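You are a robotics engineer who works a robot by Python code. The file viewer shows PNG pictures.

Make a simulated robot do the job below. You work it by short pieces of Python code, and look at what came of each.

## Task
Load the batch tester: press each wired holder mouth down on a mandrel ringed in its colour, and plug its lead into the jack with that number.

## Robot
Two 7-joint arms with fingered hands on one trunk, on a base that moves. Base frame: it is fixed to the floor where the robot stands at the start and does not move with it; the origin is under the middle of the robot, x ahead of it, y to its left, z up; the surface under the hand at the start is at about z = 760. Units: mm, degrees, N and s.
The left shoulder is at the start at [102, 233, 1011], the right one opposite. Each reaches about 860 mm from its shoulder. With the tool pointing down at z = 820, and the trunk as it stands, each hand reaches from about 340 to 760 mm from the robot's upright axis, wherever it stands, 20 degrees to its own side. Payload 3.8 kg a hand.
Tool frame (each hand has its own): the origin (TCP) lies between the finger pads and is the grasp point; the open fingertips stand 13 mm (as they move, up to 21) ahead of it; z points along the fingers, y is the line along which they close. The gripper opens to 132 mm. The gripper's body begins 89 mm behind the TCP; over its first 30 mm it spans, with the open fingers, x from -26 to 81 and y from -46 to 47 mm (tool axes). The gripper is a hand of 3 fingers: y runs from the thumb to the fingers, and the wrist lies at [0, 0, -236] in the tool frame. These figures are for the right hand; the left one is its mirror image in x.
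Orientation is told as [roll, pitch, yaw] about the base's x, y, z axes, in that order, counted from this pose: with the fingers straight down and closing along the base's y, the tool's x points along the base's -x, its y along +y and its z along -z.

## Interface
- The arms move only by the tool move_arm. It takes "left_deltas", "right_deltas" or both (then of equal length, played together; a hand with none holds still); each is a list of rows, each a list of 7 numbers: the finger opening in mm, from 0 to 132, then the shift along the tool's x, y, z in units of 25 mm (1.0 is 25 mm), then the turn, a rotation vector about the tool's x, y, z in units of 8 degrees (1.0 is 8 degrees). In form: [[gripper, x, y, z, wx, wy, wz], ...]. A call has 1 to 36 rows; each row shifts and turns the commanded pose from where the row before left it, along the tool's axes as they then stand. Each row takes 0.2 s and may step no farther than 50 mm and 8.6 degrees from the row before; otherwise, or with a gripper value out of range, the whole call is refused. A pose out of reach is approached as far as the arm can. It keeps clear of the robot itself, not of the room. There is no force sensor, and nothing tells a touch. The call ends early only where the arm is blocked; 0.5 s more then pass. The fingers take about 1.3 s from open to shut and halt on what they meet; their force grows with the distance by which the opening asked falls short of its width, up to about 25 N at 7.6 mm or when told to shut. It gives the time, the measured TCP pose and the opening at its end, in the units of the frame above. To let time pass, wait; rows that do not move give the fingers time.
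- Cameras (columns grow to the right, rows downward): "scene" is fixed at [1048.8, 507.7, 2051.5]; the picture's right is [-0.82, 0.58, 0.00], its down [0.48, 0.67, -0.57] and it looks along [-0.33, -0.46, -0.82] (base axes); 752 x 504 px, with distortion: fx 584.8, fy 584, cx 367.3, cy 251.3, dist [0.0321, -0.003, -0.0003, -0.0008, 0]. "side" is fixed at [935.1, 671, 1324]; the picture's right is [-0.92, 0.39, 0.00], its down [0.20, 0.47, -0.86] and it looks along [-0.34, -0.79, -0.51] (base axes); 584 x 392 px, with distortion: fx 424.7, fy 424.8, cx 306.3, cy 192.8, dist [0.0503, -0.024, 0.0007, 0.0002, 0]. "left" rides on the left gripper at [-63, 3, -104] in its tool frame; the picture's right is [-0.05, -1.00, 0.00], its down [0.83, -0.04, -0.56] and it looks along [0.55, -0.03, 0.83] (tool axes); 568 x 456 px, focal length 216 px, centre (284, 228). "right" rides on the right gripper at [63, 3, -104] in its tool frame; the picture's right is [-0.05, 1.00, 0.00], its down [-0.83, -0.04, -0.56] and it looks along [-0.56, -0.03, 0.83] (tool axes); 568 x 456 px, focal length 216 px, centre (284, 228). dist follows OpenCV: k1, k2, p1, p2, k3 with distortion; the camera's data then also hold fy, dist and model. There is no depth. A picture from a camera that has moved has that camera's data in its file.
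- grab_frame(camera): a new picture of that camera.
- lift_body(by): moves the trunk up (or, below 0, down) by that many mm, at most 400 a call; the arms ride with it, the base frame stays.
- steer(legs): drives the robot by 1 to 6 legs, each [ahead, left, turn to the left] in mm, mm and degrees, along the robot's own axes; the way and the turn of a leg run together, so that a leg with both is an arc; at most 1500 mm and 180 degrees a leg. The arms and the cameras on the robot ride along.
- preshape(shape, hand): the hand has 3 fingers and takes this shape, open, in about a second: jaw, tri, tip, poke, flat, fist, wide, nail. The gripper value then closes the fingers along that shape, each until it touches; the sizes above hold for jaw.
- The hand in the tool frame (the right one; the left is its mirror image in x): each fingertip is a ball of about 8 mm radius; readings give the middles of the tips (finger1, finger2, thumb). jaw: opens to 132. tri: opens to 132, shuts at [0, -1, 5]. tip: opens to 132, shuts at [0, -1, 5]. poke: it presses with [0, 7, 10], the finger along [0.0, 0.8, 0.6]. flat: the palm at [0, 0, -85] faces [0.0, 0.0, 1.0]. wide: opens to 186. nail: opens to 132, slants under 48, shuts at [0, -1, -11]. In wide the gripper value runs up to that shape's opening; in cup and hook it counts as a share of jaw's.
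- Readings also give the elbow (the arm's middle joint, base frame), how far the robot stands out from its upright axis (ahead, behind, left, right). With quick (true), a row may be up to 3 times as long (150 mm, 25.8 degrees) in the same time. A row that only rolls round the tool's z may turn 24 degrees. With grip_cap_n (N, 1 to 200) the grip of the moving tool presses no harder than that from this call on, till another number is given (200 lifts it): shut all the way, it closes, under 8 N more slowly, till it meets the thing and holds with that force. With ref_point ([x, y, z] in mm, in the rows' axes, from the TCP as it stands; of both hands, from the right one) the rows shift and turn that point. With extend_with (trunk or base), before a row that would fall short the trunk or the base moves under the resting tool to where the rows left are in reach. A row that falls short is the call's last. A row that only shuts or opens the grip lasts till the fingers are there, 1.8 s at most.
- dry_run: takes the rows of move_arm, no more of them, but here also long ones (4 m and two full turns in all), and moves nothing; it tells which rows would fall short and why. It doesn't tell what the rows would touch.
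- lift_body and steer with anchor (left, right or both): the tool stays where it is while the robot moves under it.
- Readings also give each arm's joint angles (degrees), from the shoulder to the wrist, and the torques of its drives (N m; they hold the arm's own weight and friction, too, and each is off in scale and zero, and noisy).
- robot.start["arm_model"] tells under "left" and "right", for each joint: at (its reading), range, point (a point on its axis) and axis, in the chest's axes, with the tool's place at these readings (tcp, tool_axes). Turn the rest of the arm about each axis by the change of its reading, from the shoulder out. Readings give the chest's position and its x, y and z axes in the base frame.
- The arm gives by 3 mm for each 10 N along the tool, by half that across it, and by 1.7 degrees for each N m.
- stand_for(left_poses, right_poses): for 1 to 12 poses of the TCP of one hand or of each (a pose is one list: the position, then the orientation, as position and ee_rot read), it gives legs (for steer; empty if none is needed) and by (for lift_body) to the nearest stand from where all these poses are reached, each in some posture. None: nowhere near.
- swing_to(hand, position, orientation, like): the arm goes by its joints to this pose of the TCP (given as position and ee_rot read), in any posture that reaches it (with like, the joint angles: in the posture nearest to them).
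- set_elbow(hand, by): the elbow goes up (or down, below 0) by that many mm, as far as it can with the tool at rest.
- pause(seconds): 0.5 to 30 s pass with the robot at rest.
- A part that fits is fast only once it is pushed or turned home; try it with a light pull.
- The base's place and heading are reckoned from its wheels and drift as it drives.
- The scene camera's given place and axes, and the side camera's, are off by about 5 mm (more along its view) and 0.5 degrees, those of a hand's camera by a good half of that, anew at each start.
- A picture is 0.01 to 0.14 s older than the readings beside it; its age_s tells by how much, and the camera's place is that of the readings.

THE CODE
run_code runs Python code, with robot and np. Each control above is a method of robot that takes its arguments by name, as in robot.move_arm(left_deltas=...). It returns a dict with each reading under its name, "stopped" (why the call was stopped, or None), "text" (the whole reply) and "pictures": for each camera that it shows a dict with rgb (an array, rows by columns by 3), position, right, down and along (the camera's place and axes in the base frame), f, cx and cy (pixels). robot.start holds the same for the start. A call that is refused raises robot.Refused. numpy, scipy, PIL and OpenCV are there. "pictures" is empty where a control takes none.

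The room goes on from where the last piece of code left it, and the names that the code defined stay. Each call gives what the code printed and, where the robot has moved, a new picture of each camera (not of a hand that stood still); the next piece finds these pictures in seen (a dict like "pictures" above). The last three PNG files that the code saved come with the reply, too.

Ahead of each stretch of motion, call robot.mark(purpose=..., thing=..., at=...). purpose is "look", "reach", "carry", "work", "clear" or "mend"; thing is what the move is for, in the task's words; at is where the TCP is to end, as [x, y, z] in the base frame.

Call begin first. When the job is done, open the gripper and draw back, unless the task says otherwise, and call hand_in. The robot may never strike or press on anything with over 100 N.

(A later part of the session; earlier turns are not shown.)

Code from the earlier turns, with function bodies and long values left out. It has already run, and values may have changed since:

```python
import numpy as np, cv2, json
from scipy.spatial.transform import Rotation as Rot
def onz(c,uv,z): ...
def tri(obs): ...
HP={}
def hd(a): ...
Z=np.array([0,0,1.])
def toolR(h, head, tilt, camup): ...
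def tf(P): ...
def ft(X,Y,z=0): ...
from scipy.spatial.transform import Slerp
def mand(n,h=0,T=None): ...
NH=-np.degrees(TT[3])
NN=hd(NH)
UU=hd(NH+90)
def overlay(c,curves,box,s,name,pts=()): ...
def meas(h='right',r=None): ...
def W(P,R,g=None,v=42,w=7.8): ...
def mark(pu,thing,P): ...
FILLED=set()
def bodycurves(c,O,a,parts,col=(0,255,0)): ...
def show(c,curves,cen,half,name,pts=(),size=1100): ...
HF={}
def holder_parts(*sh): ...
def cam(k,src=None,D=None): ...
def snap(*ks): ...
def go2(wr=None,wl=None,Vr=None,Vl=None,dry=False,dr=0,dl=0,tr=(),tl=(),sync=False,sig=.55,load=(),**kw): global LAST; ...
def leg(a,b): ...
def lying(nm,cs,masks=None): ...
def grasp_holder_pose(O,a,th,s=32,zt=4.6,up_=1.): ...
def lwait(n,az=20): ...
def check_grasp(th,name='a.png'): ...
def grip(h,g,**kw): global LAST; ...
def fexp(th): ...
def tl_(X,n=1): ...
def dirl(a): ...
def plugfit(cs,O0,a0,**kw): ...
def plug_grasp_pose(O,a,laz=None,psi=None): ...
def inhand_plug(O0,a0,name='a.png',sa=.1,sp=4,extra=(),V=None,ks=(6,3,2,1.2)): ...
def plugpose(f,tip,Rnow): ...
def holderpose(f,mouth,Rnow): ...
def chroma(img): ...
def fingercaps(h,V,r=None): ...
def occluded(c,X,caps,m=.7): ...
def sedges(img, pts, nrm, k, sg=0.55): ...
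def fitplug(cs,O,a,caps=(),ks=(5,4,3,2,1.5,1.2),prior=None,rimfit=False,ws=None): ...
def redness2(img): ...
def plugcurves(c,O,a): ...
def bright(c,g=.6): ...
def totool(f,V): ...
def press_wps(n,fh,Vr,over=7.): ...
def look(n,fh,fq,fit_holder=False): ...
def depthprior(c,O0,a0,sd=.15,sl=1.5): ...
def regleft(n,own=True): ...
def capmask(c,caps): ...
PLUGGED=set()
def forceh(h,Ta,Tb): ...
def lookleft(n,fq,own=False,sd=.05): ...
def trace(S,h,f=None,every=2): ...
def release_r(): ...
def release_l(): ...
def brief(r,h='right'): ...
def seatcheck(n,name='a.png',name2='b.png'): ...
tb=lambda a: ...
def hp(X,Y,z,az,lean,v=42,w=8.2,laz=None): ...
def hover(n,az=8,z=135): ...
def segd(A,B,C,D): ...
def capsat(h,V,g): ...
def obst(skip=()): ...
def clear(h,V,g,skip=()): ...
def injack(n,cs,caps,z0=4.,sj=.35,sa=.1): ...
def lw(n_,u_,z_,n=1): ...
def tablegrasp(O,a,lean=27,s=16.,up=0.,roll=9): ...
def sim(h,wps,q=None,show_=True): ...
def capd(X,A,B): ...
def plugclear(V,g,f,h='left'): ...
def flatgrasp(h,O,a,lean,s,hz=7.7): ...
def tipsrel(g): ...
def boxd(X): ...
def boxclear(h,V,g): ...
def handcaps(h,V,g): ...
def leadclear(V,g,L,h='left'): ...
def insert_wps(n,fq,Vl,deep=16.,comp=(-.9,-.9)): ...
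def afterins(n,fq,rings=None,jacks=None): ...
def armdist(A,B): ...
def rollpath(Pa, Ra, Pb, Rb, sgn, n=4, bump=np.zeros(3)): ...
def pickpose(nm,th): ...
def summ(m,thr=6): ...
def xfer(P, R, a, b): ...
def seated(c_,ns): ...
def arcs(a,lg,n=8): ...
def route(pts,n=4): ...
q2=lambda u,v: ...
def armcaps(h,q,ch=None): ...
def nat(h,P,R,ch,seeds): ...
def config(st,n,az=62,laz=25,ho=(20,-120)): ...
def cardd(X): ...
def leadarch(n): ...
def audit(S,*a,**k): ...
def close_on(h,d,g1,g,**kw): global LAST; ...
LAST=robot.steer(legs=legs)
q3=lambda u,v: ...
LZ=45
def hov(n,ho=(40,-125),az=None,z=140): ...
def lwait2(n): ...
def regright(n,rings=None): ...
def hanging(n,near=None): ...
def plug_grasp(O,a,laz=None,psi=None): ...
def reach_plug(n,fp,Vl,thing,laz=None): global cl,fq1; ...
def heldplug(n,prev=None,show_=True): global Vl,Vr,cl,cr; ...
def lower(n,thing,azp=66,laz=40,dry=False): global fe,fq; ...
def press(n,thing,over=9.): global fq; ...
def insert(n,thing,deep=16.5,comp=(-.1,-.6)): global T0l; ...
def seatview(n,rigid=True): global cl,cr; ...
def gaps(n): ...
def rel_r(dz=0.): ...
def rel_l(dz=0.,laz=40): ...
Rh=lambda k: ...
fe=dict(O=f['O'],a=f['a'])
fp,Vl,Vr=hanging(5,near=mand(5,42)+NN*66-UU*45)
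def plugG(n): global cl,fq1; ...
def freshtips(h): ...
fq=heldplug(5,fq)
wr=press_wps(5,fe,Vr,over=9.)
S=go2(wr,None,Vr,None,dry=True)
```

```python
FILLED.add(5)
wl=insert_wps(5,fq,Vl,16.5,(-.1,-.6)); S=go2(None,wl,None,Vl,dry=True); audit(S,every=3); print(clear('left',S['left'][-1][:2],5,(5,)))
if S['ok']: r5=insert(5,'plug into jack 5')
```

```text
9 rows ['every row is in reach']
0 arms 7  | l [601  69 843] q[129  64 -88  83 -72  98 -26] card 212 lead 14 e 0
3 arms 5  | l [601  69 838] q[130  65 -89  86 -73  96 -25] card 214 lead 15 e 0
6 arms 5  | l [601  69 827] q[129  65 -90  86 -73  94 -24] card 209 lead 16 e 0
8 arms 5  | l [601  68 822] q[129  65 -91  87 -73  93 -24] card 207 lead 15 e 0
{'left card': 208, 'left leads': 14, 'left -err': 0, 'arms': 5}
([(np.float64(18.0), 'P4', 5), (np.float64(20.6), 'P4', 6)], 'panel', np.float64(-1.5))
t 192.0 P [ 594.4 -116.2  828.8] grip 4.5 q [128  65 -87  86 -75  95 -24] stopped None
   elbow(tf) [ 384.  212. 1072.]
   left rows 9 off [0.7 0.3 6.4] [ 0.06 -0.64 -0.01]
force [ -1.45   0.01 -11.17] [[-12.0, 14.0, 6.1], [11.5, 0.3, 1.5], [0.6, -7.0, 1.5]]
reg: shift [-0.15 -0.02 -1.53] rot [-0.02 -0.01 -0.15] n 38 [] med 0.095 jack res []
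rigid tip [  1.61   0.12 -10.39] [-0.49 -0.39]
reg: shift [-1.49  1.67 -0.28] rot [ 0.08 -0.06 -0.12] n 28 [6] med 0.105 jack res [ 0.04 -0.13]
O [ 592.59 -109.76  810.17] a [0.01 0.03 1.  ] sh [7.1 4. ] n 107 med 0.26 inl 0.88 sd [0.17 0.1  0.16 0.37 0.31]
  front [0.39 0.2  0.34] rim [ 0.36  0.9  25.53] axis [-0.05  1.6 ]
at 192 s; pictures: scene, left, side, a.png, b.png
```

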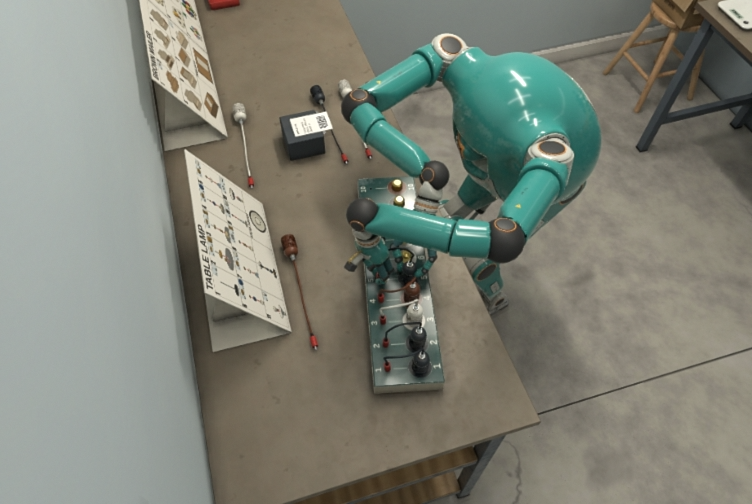

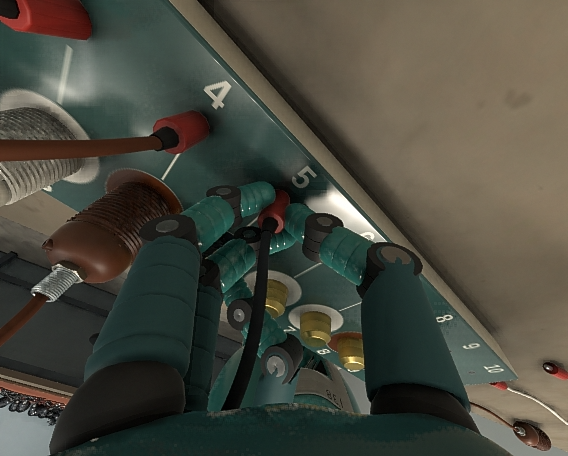

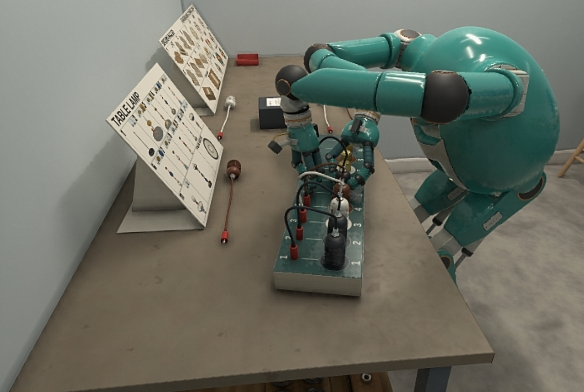

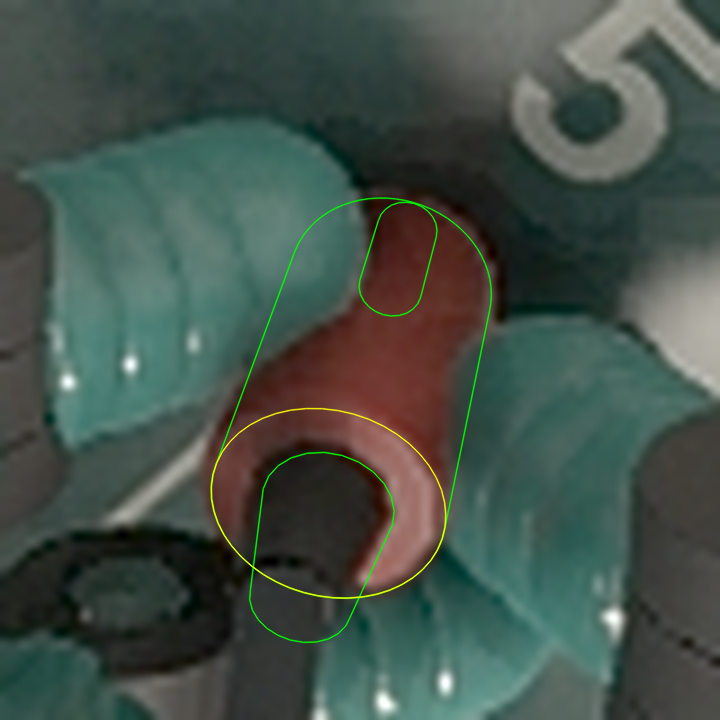

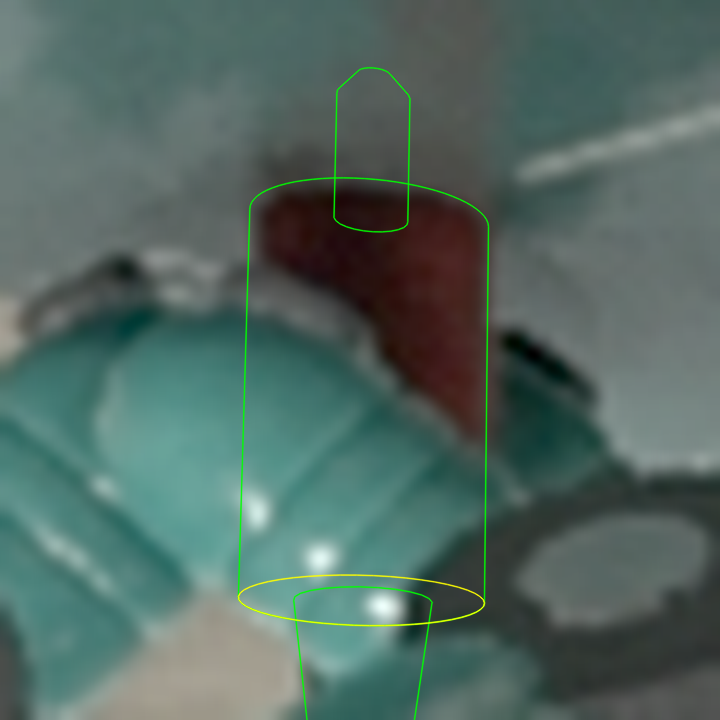

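```python
PLUGGED.add(5)
print(HF.keys(),HP['W2'])
snap(); HF['W2']=lying('W2',[cam('scene'),cam('side')]); print(tf(HF['W2']['O']))
for k,nm in (('scene','a.png'),('side','b.png')): show(bright(cam(k),.9),bodycurves(cam(k),HF['W2']['O'],HF['W2']['a'],holder_parts()),HF['W2']['O'],130,nm,size=720)
```

```text
dict_keys(['K2', 'W1', 'K1', 'B1', 'K3']) (array([ 585.11, -889.11,  778.7 ]), np.float64(-110.7808095079469))
O [ 578.5  -907.29  778.61] a [0.36 0.93 0.  ] sh [] n 56 med 0.25 inl 0.84 sd [0.8  1.17 0.64 0.33 1.34]
  moved [ 3.68  8.93 -0.59] head -111.1
[ 825.76 -689.9   778.61]
at 192 s; pictures: a.png, b.png
```

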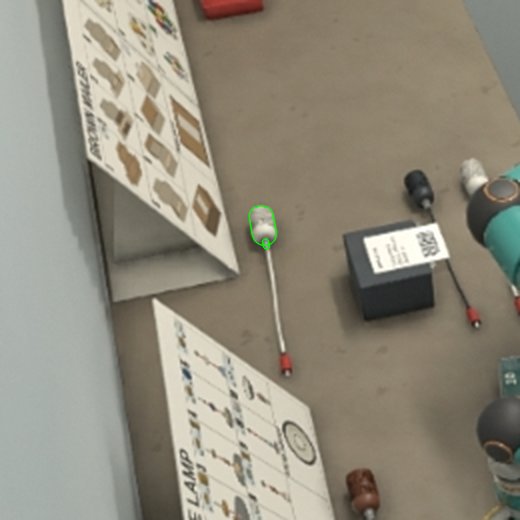

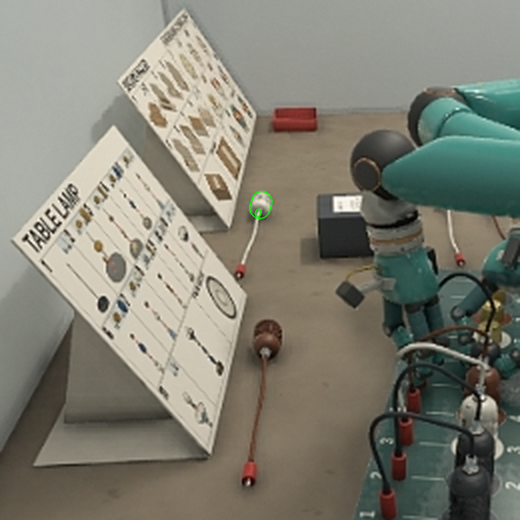

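```python
sc=cam('scene'); sd=cam('side')
overlay(sc,[],(130,0,290,170),6,'a.png'); overlay(sd,[],(150,0,270,130),7,'b.png')
```

```text
at 192 s; pictures: a.png, b.png
```

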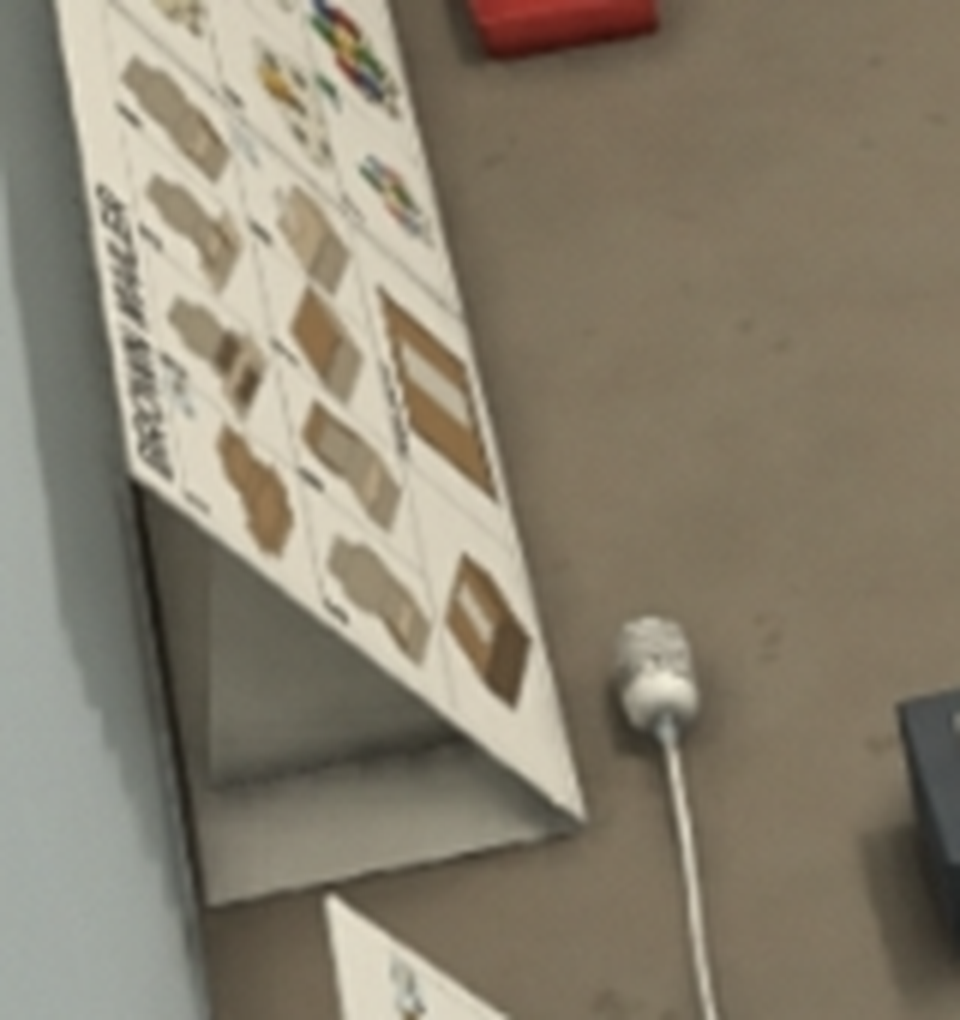

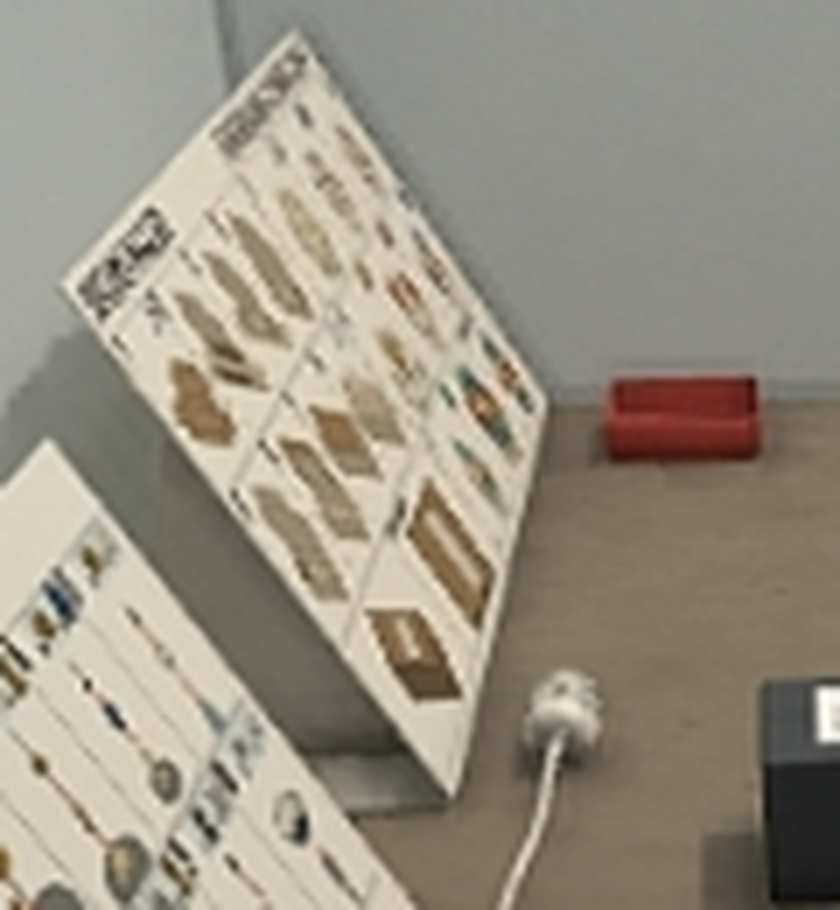

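```python
qa=lambda u,v:(np.array([u,v])+.5)/6-.5+[130,0]; qb=lambda u,v:(np.array([u,v])+.5)/7-.5+[150,0]
C0,e0=tri([(sc,qa(586,823)),(sd,qb(453,800))]); C1,e1=tri([(sc,qa(130,468)),(sd,qb(60,288))]); C2=onz(sc,qa(388,0),C0[2]); print(tf(C0),e0,tf(C1),e1,tf(C2),tf(onz(sd,qb(548,403),C0[2])))
def card2d(X):
    e1_=(C1-C0); L=np.linalg.norm(e1_); e1_=e1_/L; e2_=C2-C0; e2_-=e1_*(e2_@e1_); e2_/=np.linalg.norm(e2_); d=X-C0
    return np.linalg.norm(d-e1_*np.clip(d@e1_,0,L)-e2_*np.clip(d@e2_,0,900))
def c2clear(V,g): return round(min(card2d(A+t*(B-A))-r for A,B,r in capsat('right',V,g) for t in (0,.5,1)),1)
for th in (38,42,46):
    Pg,Rg,head=grasp_holder_pose(HF['W2']['O'],HF['W2']['a'],th); print(th,tf(Pg),c2clear((Pg,Rg),50),c2clear((Pg,Rg),54))
Pg,Rg,head=grasp_holder_pose(HF['W2']['O'],HF['W2']['a'],42)
def nextreach(n,Pg,Rg,head,via,g=50,stop=0):
    R0=meas()[1]; Rh=lambda k:Slerp([0,1],Rot.from_matrix(np.stack([R0,Rg])))(k).as_matrix()
    wr=rel_r(-.5)+[W(ft(*p[:3]),Rh(p[3]),g,v=42,w=7.5) for p in via]
    wr+=[W(Pg+Z*46-hd(head)*10,Rg,g,v=34)]+([] if stop else [W(Pg,Rg,g,v=15)])
    Rw=toolR('left',NH+180+LZ,15,False)
    wl=rel_l(-.5)+[W(mand(n,68)+NN*146+UU*4,Rw,32,v=24,w=6),W(mand(n+1,82)+NN*135,Rw,32,v=22,w=6),lwait2(n+1)] if n<10 else None
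    return wr,wl
wr,wl=nextreach(5,Pg,Rg,head,[(570,-115,950,.3),(765,-500,915,.85)])
S=go2(wr,wl,dry=True); audit(S,every=3)
print([leadclear(s[:2],s[2],leadarch(5))[0] for s in S['left'][:12]]); print([c2clear(s[:2],s[2]) for s in S['right'][-10:]])
```

```text
[ 880.62 -583.54  764.35] [array([ 0., -0.]), array([-0.,  0.])] [1032.32 -587.73 1021.02] [array([ 0.1, -0. ]), array([-0.1,  0. ])] [  879.98 -1339.01   764.35] [  881.34 -1426.94   764.35]
38 [ 827.16 -655.09  783.62] 16.0 14.5
42 [ 827.18 -654.84  783.42] 14.8 14.0
46 [ 827.19 -654.61  783.2 ] 13.3 12.5
30 rows ['every row is in reach']
0 arms 5  | r [525  88 838] q[ 124   18  -75   97 -132   71  161] card 298 lead -12 e 0 | l [601  69 824] q[127  65 -88  87 -75  94 -24] card 208 lead -41 e 0
3 arms 25  | r [519  77 861] q[ 123   19  -71  100 -131   76  160] card 300 lead -3 e 0 | l [614  71 838] q[129  64 -88  82 -74  96 -26] card 203 lead -33 e 0
6 arms 86  | r [526   4 911] q[ 126   29  -63  107 -114   84  150] card 312 lead 50 e 0 | l [660  64 872] q[131  54 -87  57 -67 102 -37] card 174 lead 10 e 0
9 arms 84  | r [ 568 -108  946] q[129  43 -58 103 -92  94 128] card 292 lead 151 e 0 | l [647  14 889] q[133  53 -87  61 -62 102 -30] card 190 lead 15 e 0
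12 arms 142  | r [ 623 -219  941] q[129  54 -62  98 -83 103 107] card 241 lead 249 e 0 | l [629   6 895] q[134  56 -88  68 -60 100 -26] card 209 lead 14 e 0
15 arms 239  | r [ 679 -330  930] q[130  61 -71  88 -83 110  84] card 192 lead 353 e 0 | l [629   6 895] q[135  56 -89  68 -59 100 -26] card 209 lead 14 e 0
18 arms 301  | r [ 735 -441  920] q[133  64 -83  75 -90 114  59] card 182 lead 441 e 0 | l [629   6 895] q[135  56 -90  68 -58  99 -27] card 209 lead 14 e 0
21 arms 353  | r [ 781 -538  893] q[132  64 -95  62 -98 109  39] card 193 lead 493 e 0 | l [629   6 895] q[136  56 -91  68 -58  99 -27] card 209 lead 14 e 0
24 arms 353  | r [ 817 -619  845] q[ 126   61 -102   48 -103  100   26] card 179 lead 542 e 0 | l [629   6 895] q[136  56 -92  68 -57  99 -27] card 209 lead 14 e 0
27 arms 354  | r [ 827 -651  800] q[ 120   58 -103   41 -104   94   22] card 180 lead 550 e 0 | l [629   6 895] q[137  56 -92  68 -57  98 -27] card 209 lead 14 e 0
29 arms 354  | r [ 827 -655  783] q[ 118   58 -103   40 -104   92   23] card 180 lead 550 e 0 | l [629   6 895] q[137  56 -93  68 -57  98 -27] card 209 lead 14 e 0
{'right card': 179, 'right leads': -15, 'right -err': 0, 'left card': 172, 'left leads': -42, 'left -err': 0, 'arms': 5}
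[-20.3, -17.7, -14.9, -2.8, 4.4, 12.4, 18.3, 16.7, 11.4, 16.0, 17.8, 14.1]
[np.float64(146.2), np.float64(118.6), np.float64(94.4), np.float64(74.9), np.float64(56.1), np.float64(39.6), np.float64(30.1), np.float64(22.8), np.float64(16.8), np.float64(14.8)]
at 192 s; pictures: scene, side
```

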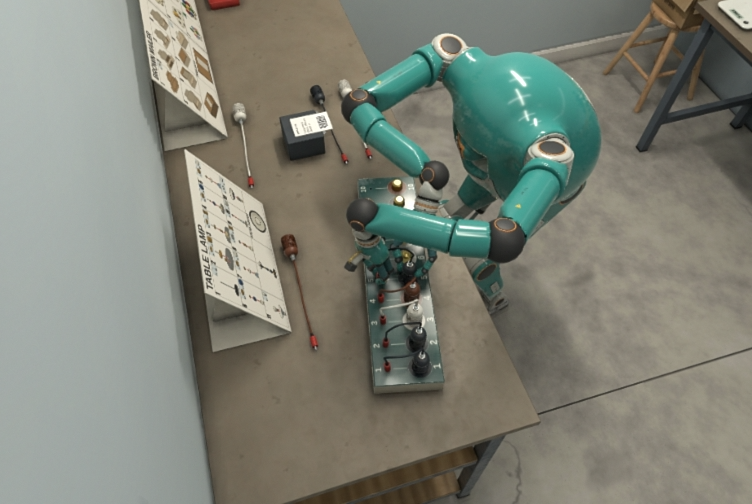

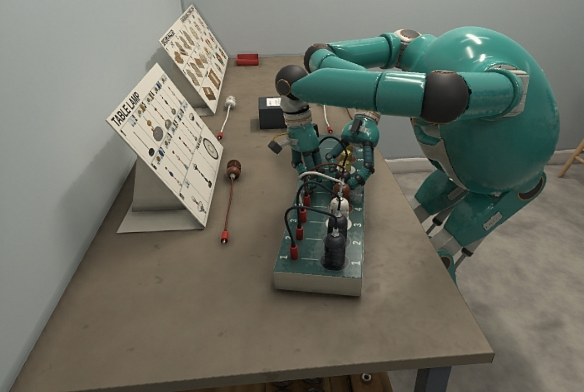

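```python
def handgap(S,k=6):
    out=[]
    for i in range(k):
        a=capsat('right',S['right'][i][:2],max(S['right'][i][2],32)); b=capsat('left',S['left'][i][:2],max(S['left'][i][2],5))
        out.append(round(min(segd(A,B,C,D)-r1-r2 for A,B,r1 in a for C,D,r2 in b),1))
    return out
wr,wl=nextreach(5,Pg,Rg,head,[(570,-115,950,.3),(765,-500,915,.85)],stop=1)
S=go2(wr,wl,dry=True); print(handgap(S),[(round(a[2]),round(b[2])) for a,b in zip(S['right'][:6],S['left'][:6])])
print(min(segd(A,B,C,D)-r1-r2 for A,B,r1 in fingercaps('right',meas()) for C,D,r2 in fingercaps('left',meas('left'))))
```

```text
27 rows ['every row is in reach']
[np.float64(14.8), np.float64(14.0), np.float64(15.7), np.float64(33.7), np.float64(60.6), np.float64(85.4)] [(20, 0), (22, 3), (42, 23), (47, 28), (48, 30), (48, 31)]
16.344483542227763
at 192 s; pictures: scene, side
```

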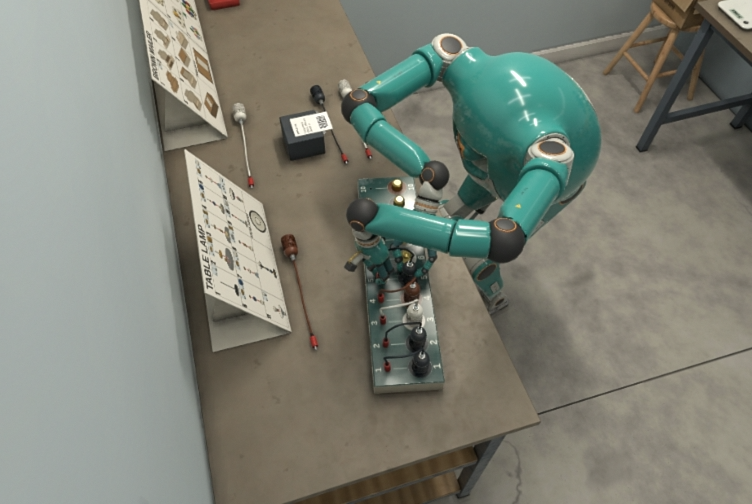

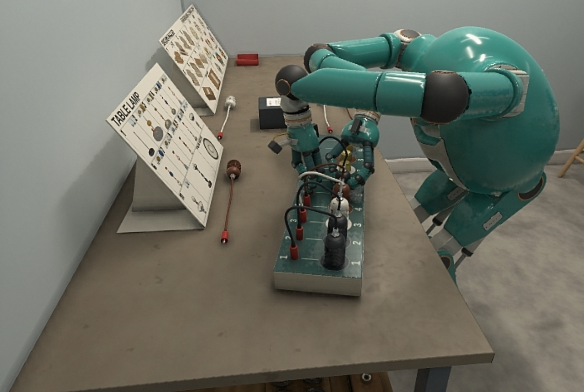

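```python
def rel_l(dz=0.,laz=40):
    P,R=meas('left'); P=P+Z*dz; c=R[:,1]*2.5
    return [W(P,R,0,v=6),W(P+Z*.4,R,24,v=10),W(P+Z*2+c,R,31,v=4),W(P+c+hd(NH+laz-20)*34+Z*26,R,32,v=20)]
wr,wl=nextreach(5,Pg,Rg,head,[(570,-115,950,.3),(765,-500,915,.85)],stop=1)
S=go2(wr,wl,dry=True); print(handgap(S),[(round(a[2]),round(b[2])) for a,b in zip(S['right'][:6],S['left'][:6])],[clear('left',s[:2],s[2],(5,))[0][0][:2] for s in S['left'][:7]])
if S['ok']:
    mark('reach','white wired holder',Pg); S=go2(wr,wl)
    snap(); cr=cam('right'); f=lying('W2',[cr]); show(bright(cr,.9),bodycurves(cr,f['O'],f['a'],holder_parts()),f['O']+f['a']*30,70,'a.png',pts=f['E'][0],size=840)
```

```text
27 rows ['every row is in reach']
[np.float64(14.7), np.float64(13.9), np.float64(13.8), np.float64(27.2), np.float64(52.6), np.float64(80.3)] [(20, 0), (22, 1), (42, 21), (47, 31), (48, 31), (48, 32)] [(np.float64(19.1), 'P4'), (np.float64(19.5), 'P4'), (np.float64(16.1), 'P4'), (np.float64(12.3), 'S4'), (np.float64(12.7), 'S4'), (np.float64(23.0), 'S4'), (np.float64(37.8), 'S4')]
t 197.8 P [ 596.3 -866.8  835. ] grip 49.9 q [ 124   56 -110   37 -100   94   19] stopped None
   elbow(tf) [ 547. -532. 1048.]
   right rows 27 off [ 2.3 -1.8  5.6] [-0.16  0.7   0.14]
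t 197.8 P [ 601.5 -181.9  895.5] grip 33.2 q [130  55 -81  68 -64 103 -25] stopped None
   elbow(tf) [ 415.  166. 1086.]
   left rows 27 off [0.2 2.9 0.7] [-0.03  0.51  0.06]
O [ 580.53 -908.63  778.66] a [0.34 0.94 0.  ] sh [] n 180 med 0.24 inl 0.86 sd [0.11 0.1  0.3  0.27 0.14]
  moved [ 2.03 -1.34  0.04] head -110.2
at 198 s; pictures: scene, right, left, side, a.png
```

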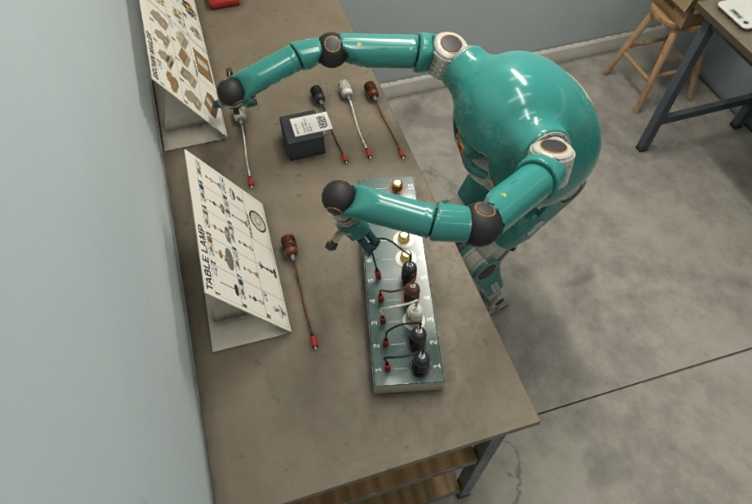

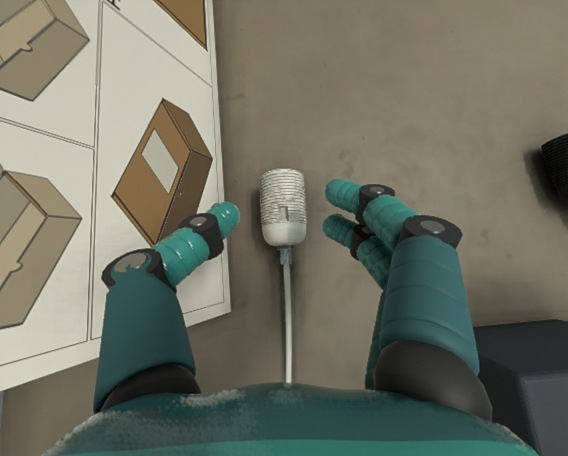

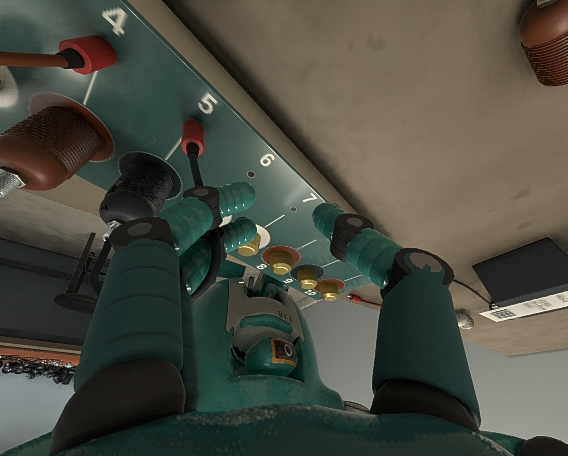

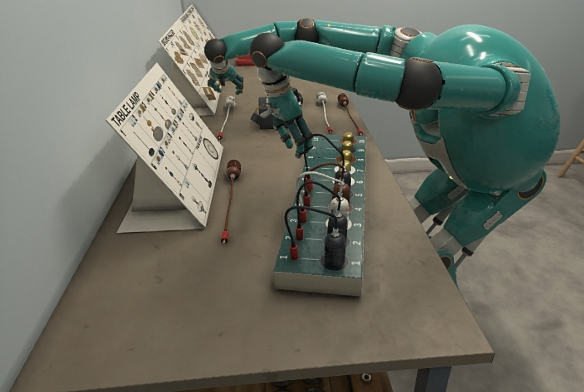

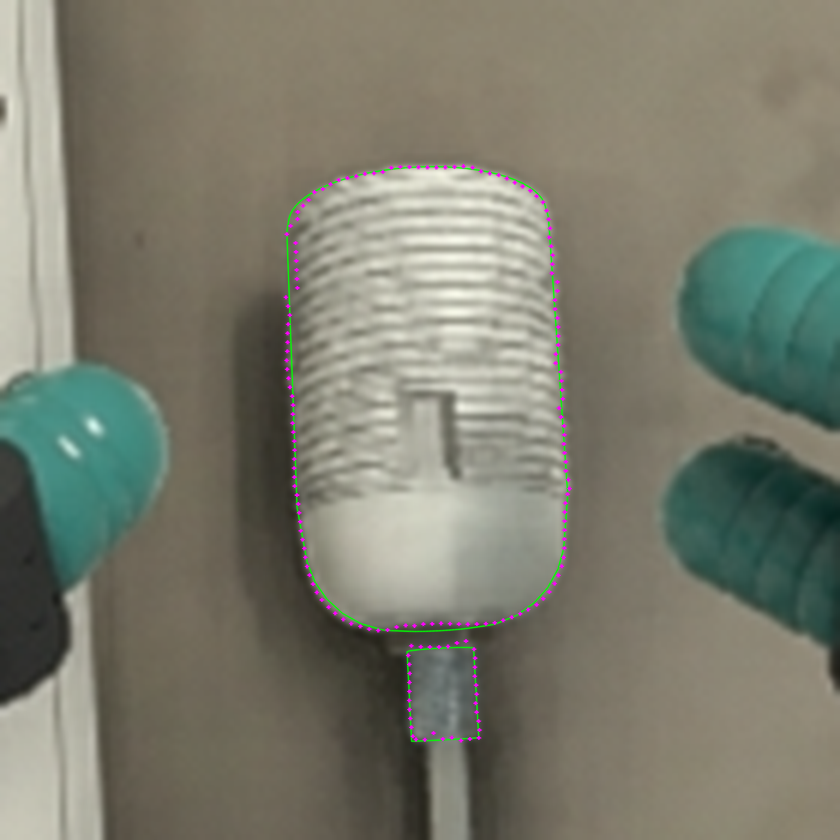

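```python
HF['W2']=f
snap(); overlay(bright(cam('left'),.6),[],(60,90,300,340),4,'a.png'); overlay(bright(cam('side'),.8),[],(255,85,375,205),8,'b.png'); overlay(bright(cam('scene'),.8),[],(325,195,445,315),8,'c.png')
print(LAST['left_fingertips'],freshtips('left'))
```

```text
[[-12.5, 23.9, 5.1], [11.9, 24.4, 5.2], [0.6, -25.0, 3.8]] [[-11.2  20.6   4.7]
 [ 13.1  21.2   5.2]
 [  1.3 -28.    3.9]]
at 198 s; pictures: scene, side, a.png, b.png, c.png
```

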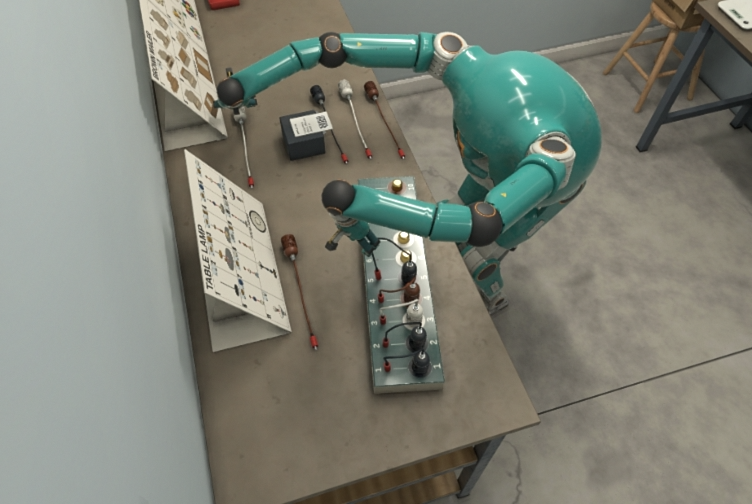

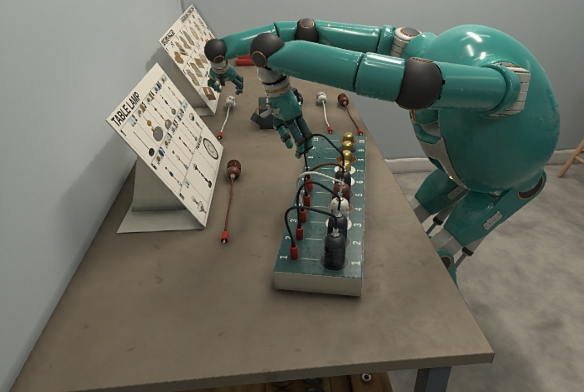

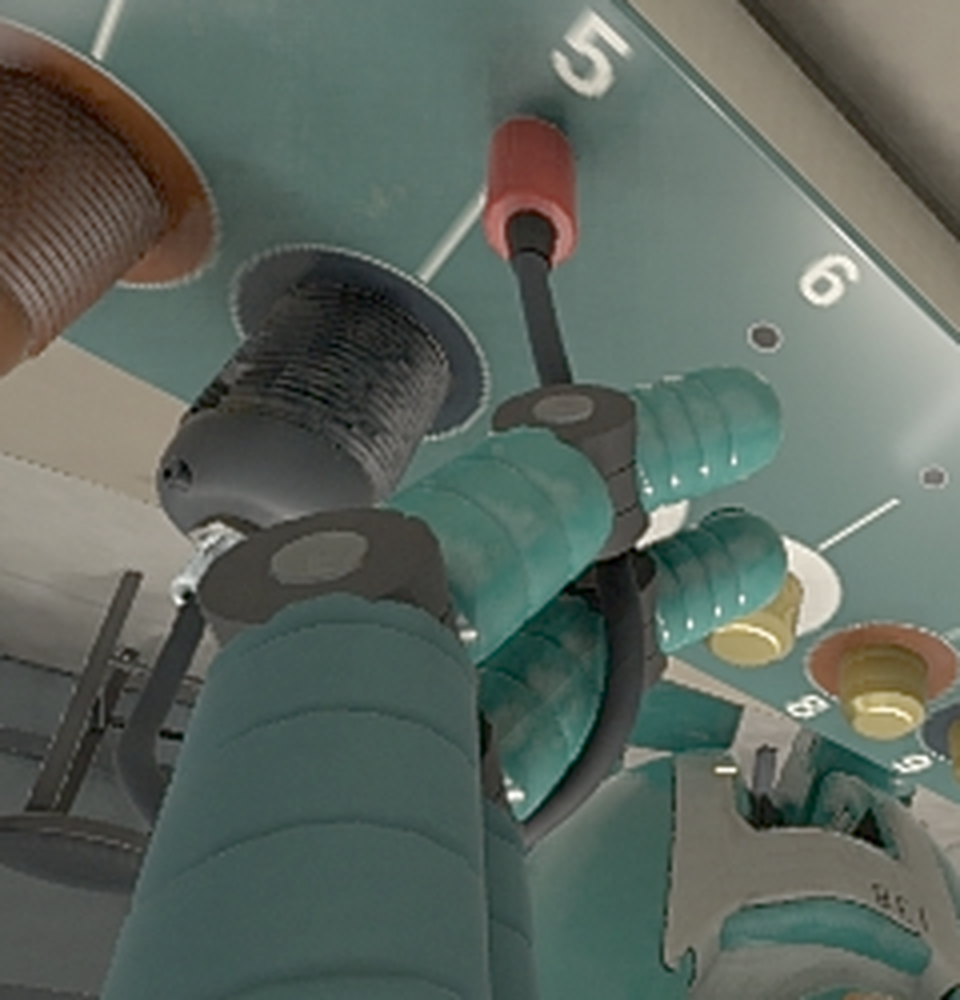

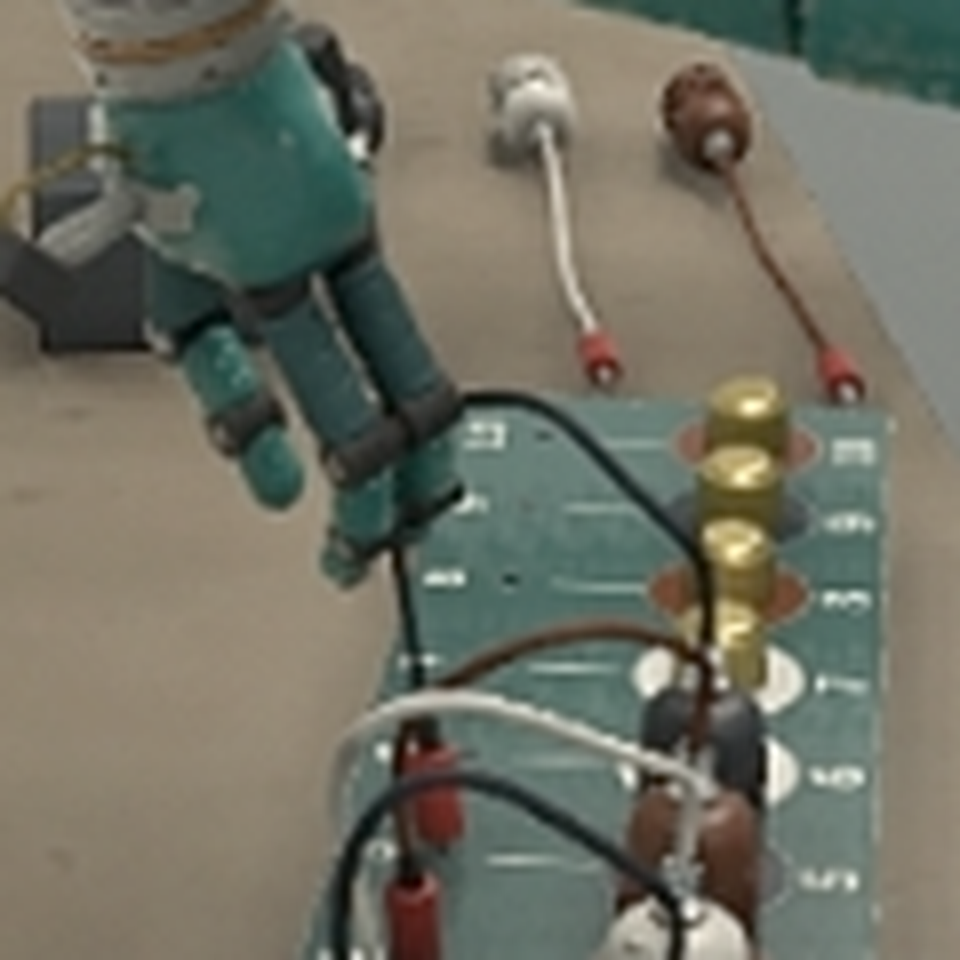

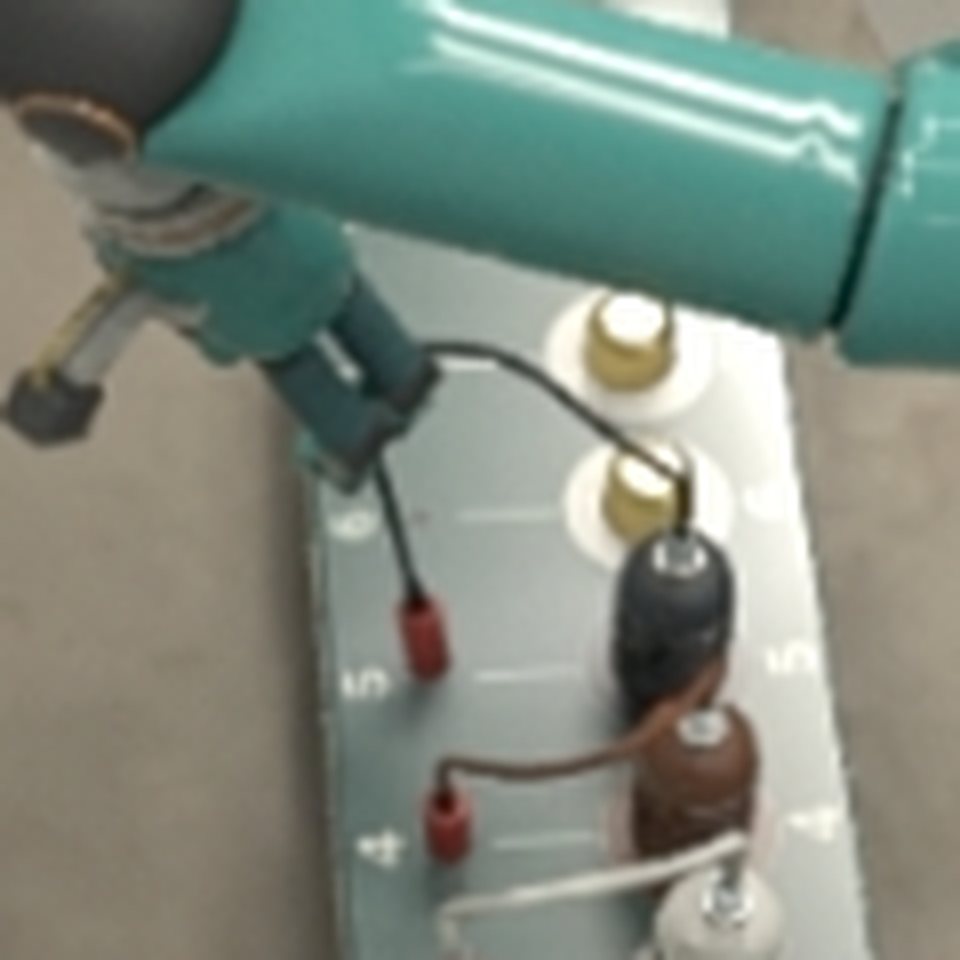

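```python
Rw=toolR('left',NH+180+LZ,15,False); print(tl_(meas('left')[0],5))
L5=lambda n_,u_,z_:mand(5,z_)+NN*n_+UU*u_
wl=[W(L5(100,-24,90),Rw,32,v=18),W(L5(90,-2,108),Rw,34,v=14)]
S=go2(None,wl,dry=True); audit(S,every=2,skip=(5,)); print([leadclear(s[:2],s[2],leadarch(4))[0] for s in S['left']],[clear('left',s[:2],s[2])[0][0][:2] for s in S['left']])
cl=regleft(6); cs=[cl,cam('side'),cam('scene')]
for c_,nm in zip(cs[1:],('a.png','b.png')): show(bright(c_,.8),[(leadarch(k),(0,255,0)) for k in (1,2,3,4,5)],mand(3,70)+NN*40,70,nm,size=980)
```

```text
[118.68 -57.43  85.67]
6 rows ['every row is in reach']
0 arms 354  | l [627  13 896] q[130  56 -82  68 -63 103 -25] card 211 lead 53 e 0
2 arms 354  | l [618  44 901] q[131  61 -83  70 -63 103 -28] card 222 lead 24 e 0
4 arms 354  | l [613  66 915] q[132  63 -84  70 -62 105 -30] card 233 lead 9 e 0
5 arms 354  | l [613  69 918] q[133  63 -85  69 -62 105 -31] card 234 lead 7 e 0
{'left card': 211, 'left leads': 8, 'left -err': 0, 'arms': 354}
[53.8, 39.2, 24.3, 14.0, 9.1, 7.5] [(np.float64(49.1), 'S5'), (np.float64(41.9), 'S5'), (np.float64(39.7), 'S5'), (np.float64(46.1), 'S5'), (np.float64(54.5), 'S5'), (np.float64(57.4), 'N5')]
reg: shift [-0.47 -0.18 -0.94] rot [ 0.1  -0.07  0.08] n 95 [6, 7, 6, 6, 6] med 0.075 jack res [ 0.03 -0.03  0.03 -0.08  0.03 -0.03  0.03 -0.03  0.03 -0.03]
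at 198 s; pictures: scene, side, a.png, b.png
```

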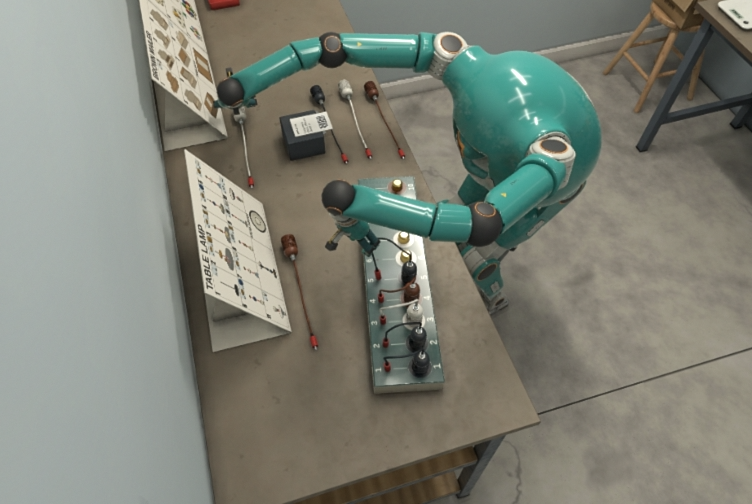

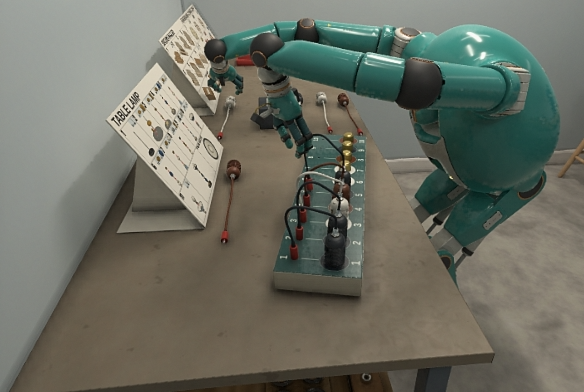

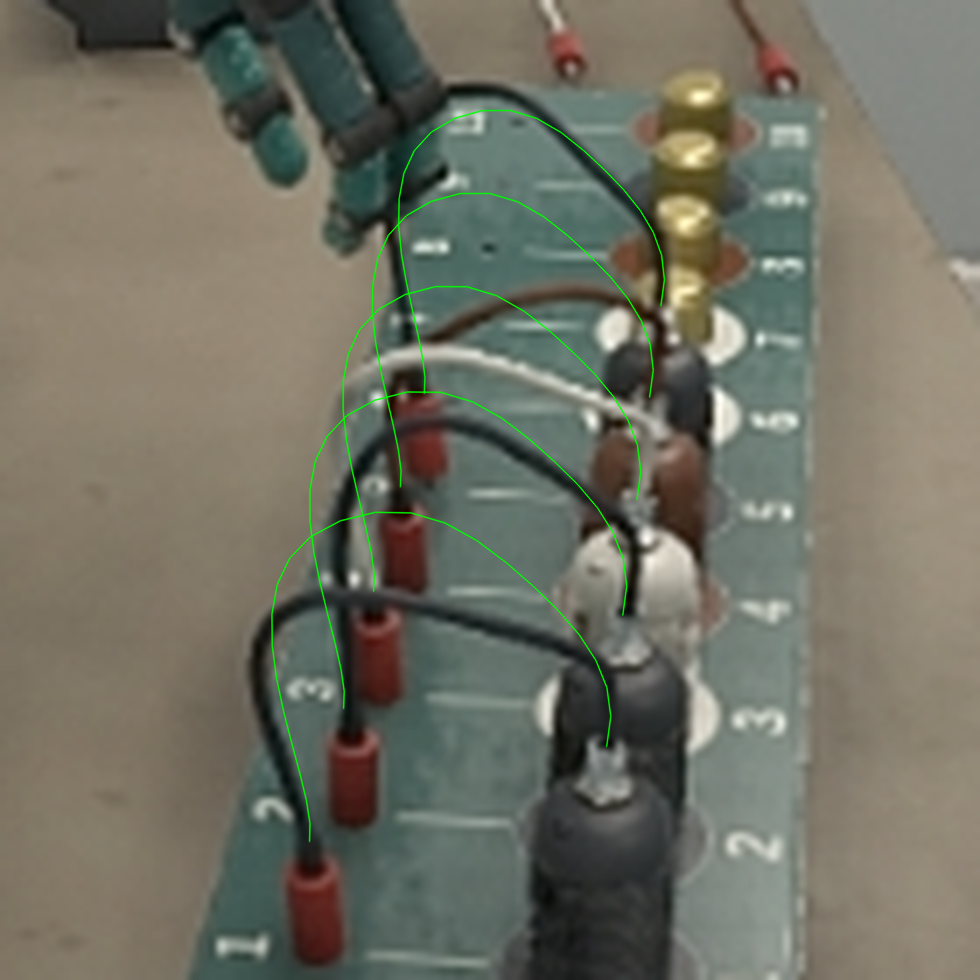

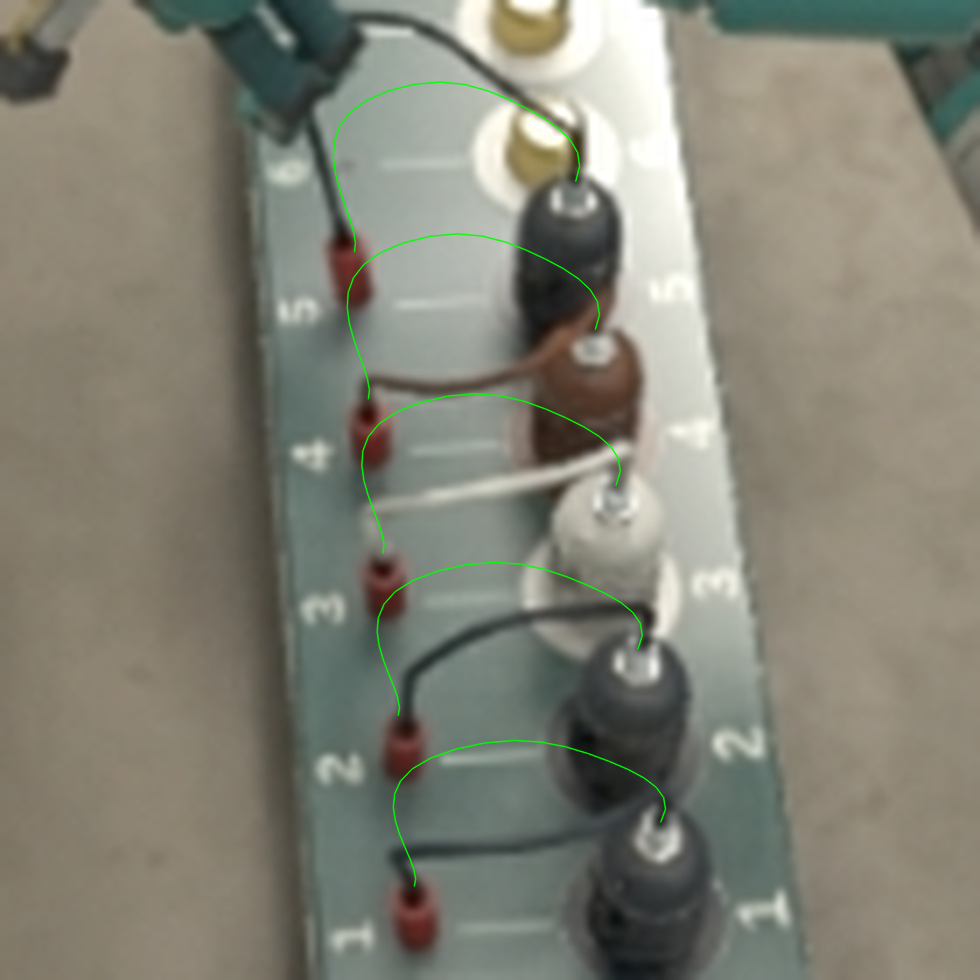

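```python
wl=[W(L5(100,-20,90),Rw,32,v=20),W(L5(84,22,112),Rw,36,v=16)]
S=go2(None,wl,dry=True); audit(S,every=0,skip=(4,5))
if S['ok']:
    mark('mend','lead 5, caught between the left fingers',wl[-1]['P']); S=go2(None,wl)
    snap(); overlay(bright(cam('left'),.6),[],(100,100,420,420),3,'a.png'); overlay(bright(cam('side'),.8),[],(255,95,375,215),8,'b.png'); overlay(bright(cam('scene'),.8),[],(325,205,445,325),8,'c.png')
```

```text
7 rows ['every row is in reach']
{'left card': 211, 'left leads': 38, 'left -err': 0, 'arms': 354}
t 200.3 P [611.7 -98.5 921. ] grip 34.7 q [130  64 -80  68 -66 108 -33] stopped None
   elbow(tf) [ 382.  205. 1092.]
   left rows 7 off [-0.3 -2.6 -0.8] [ 0.14 -0.17  0.06]
at 200 s; pictures: scene, left, side, a.png, b.png, c.png
```

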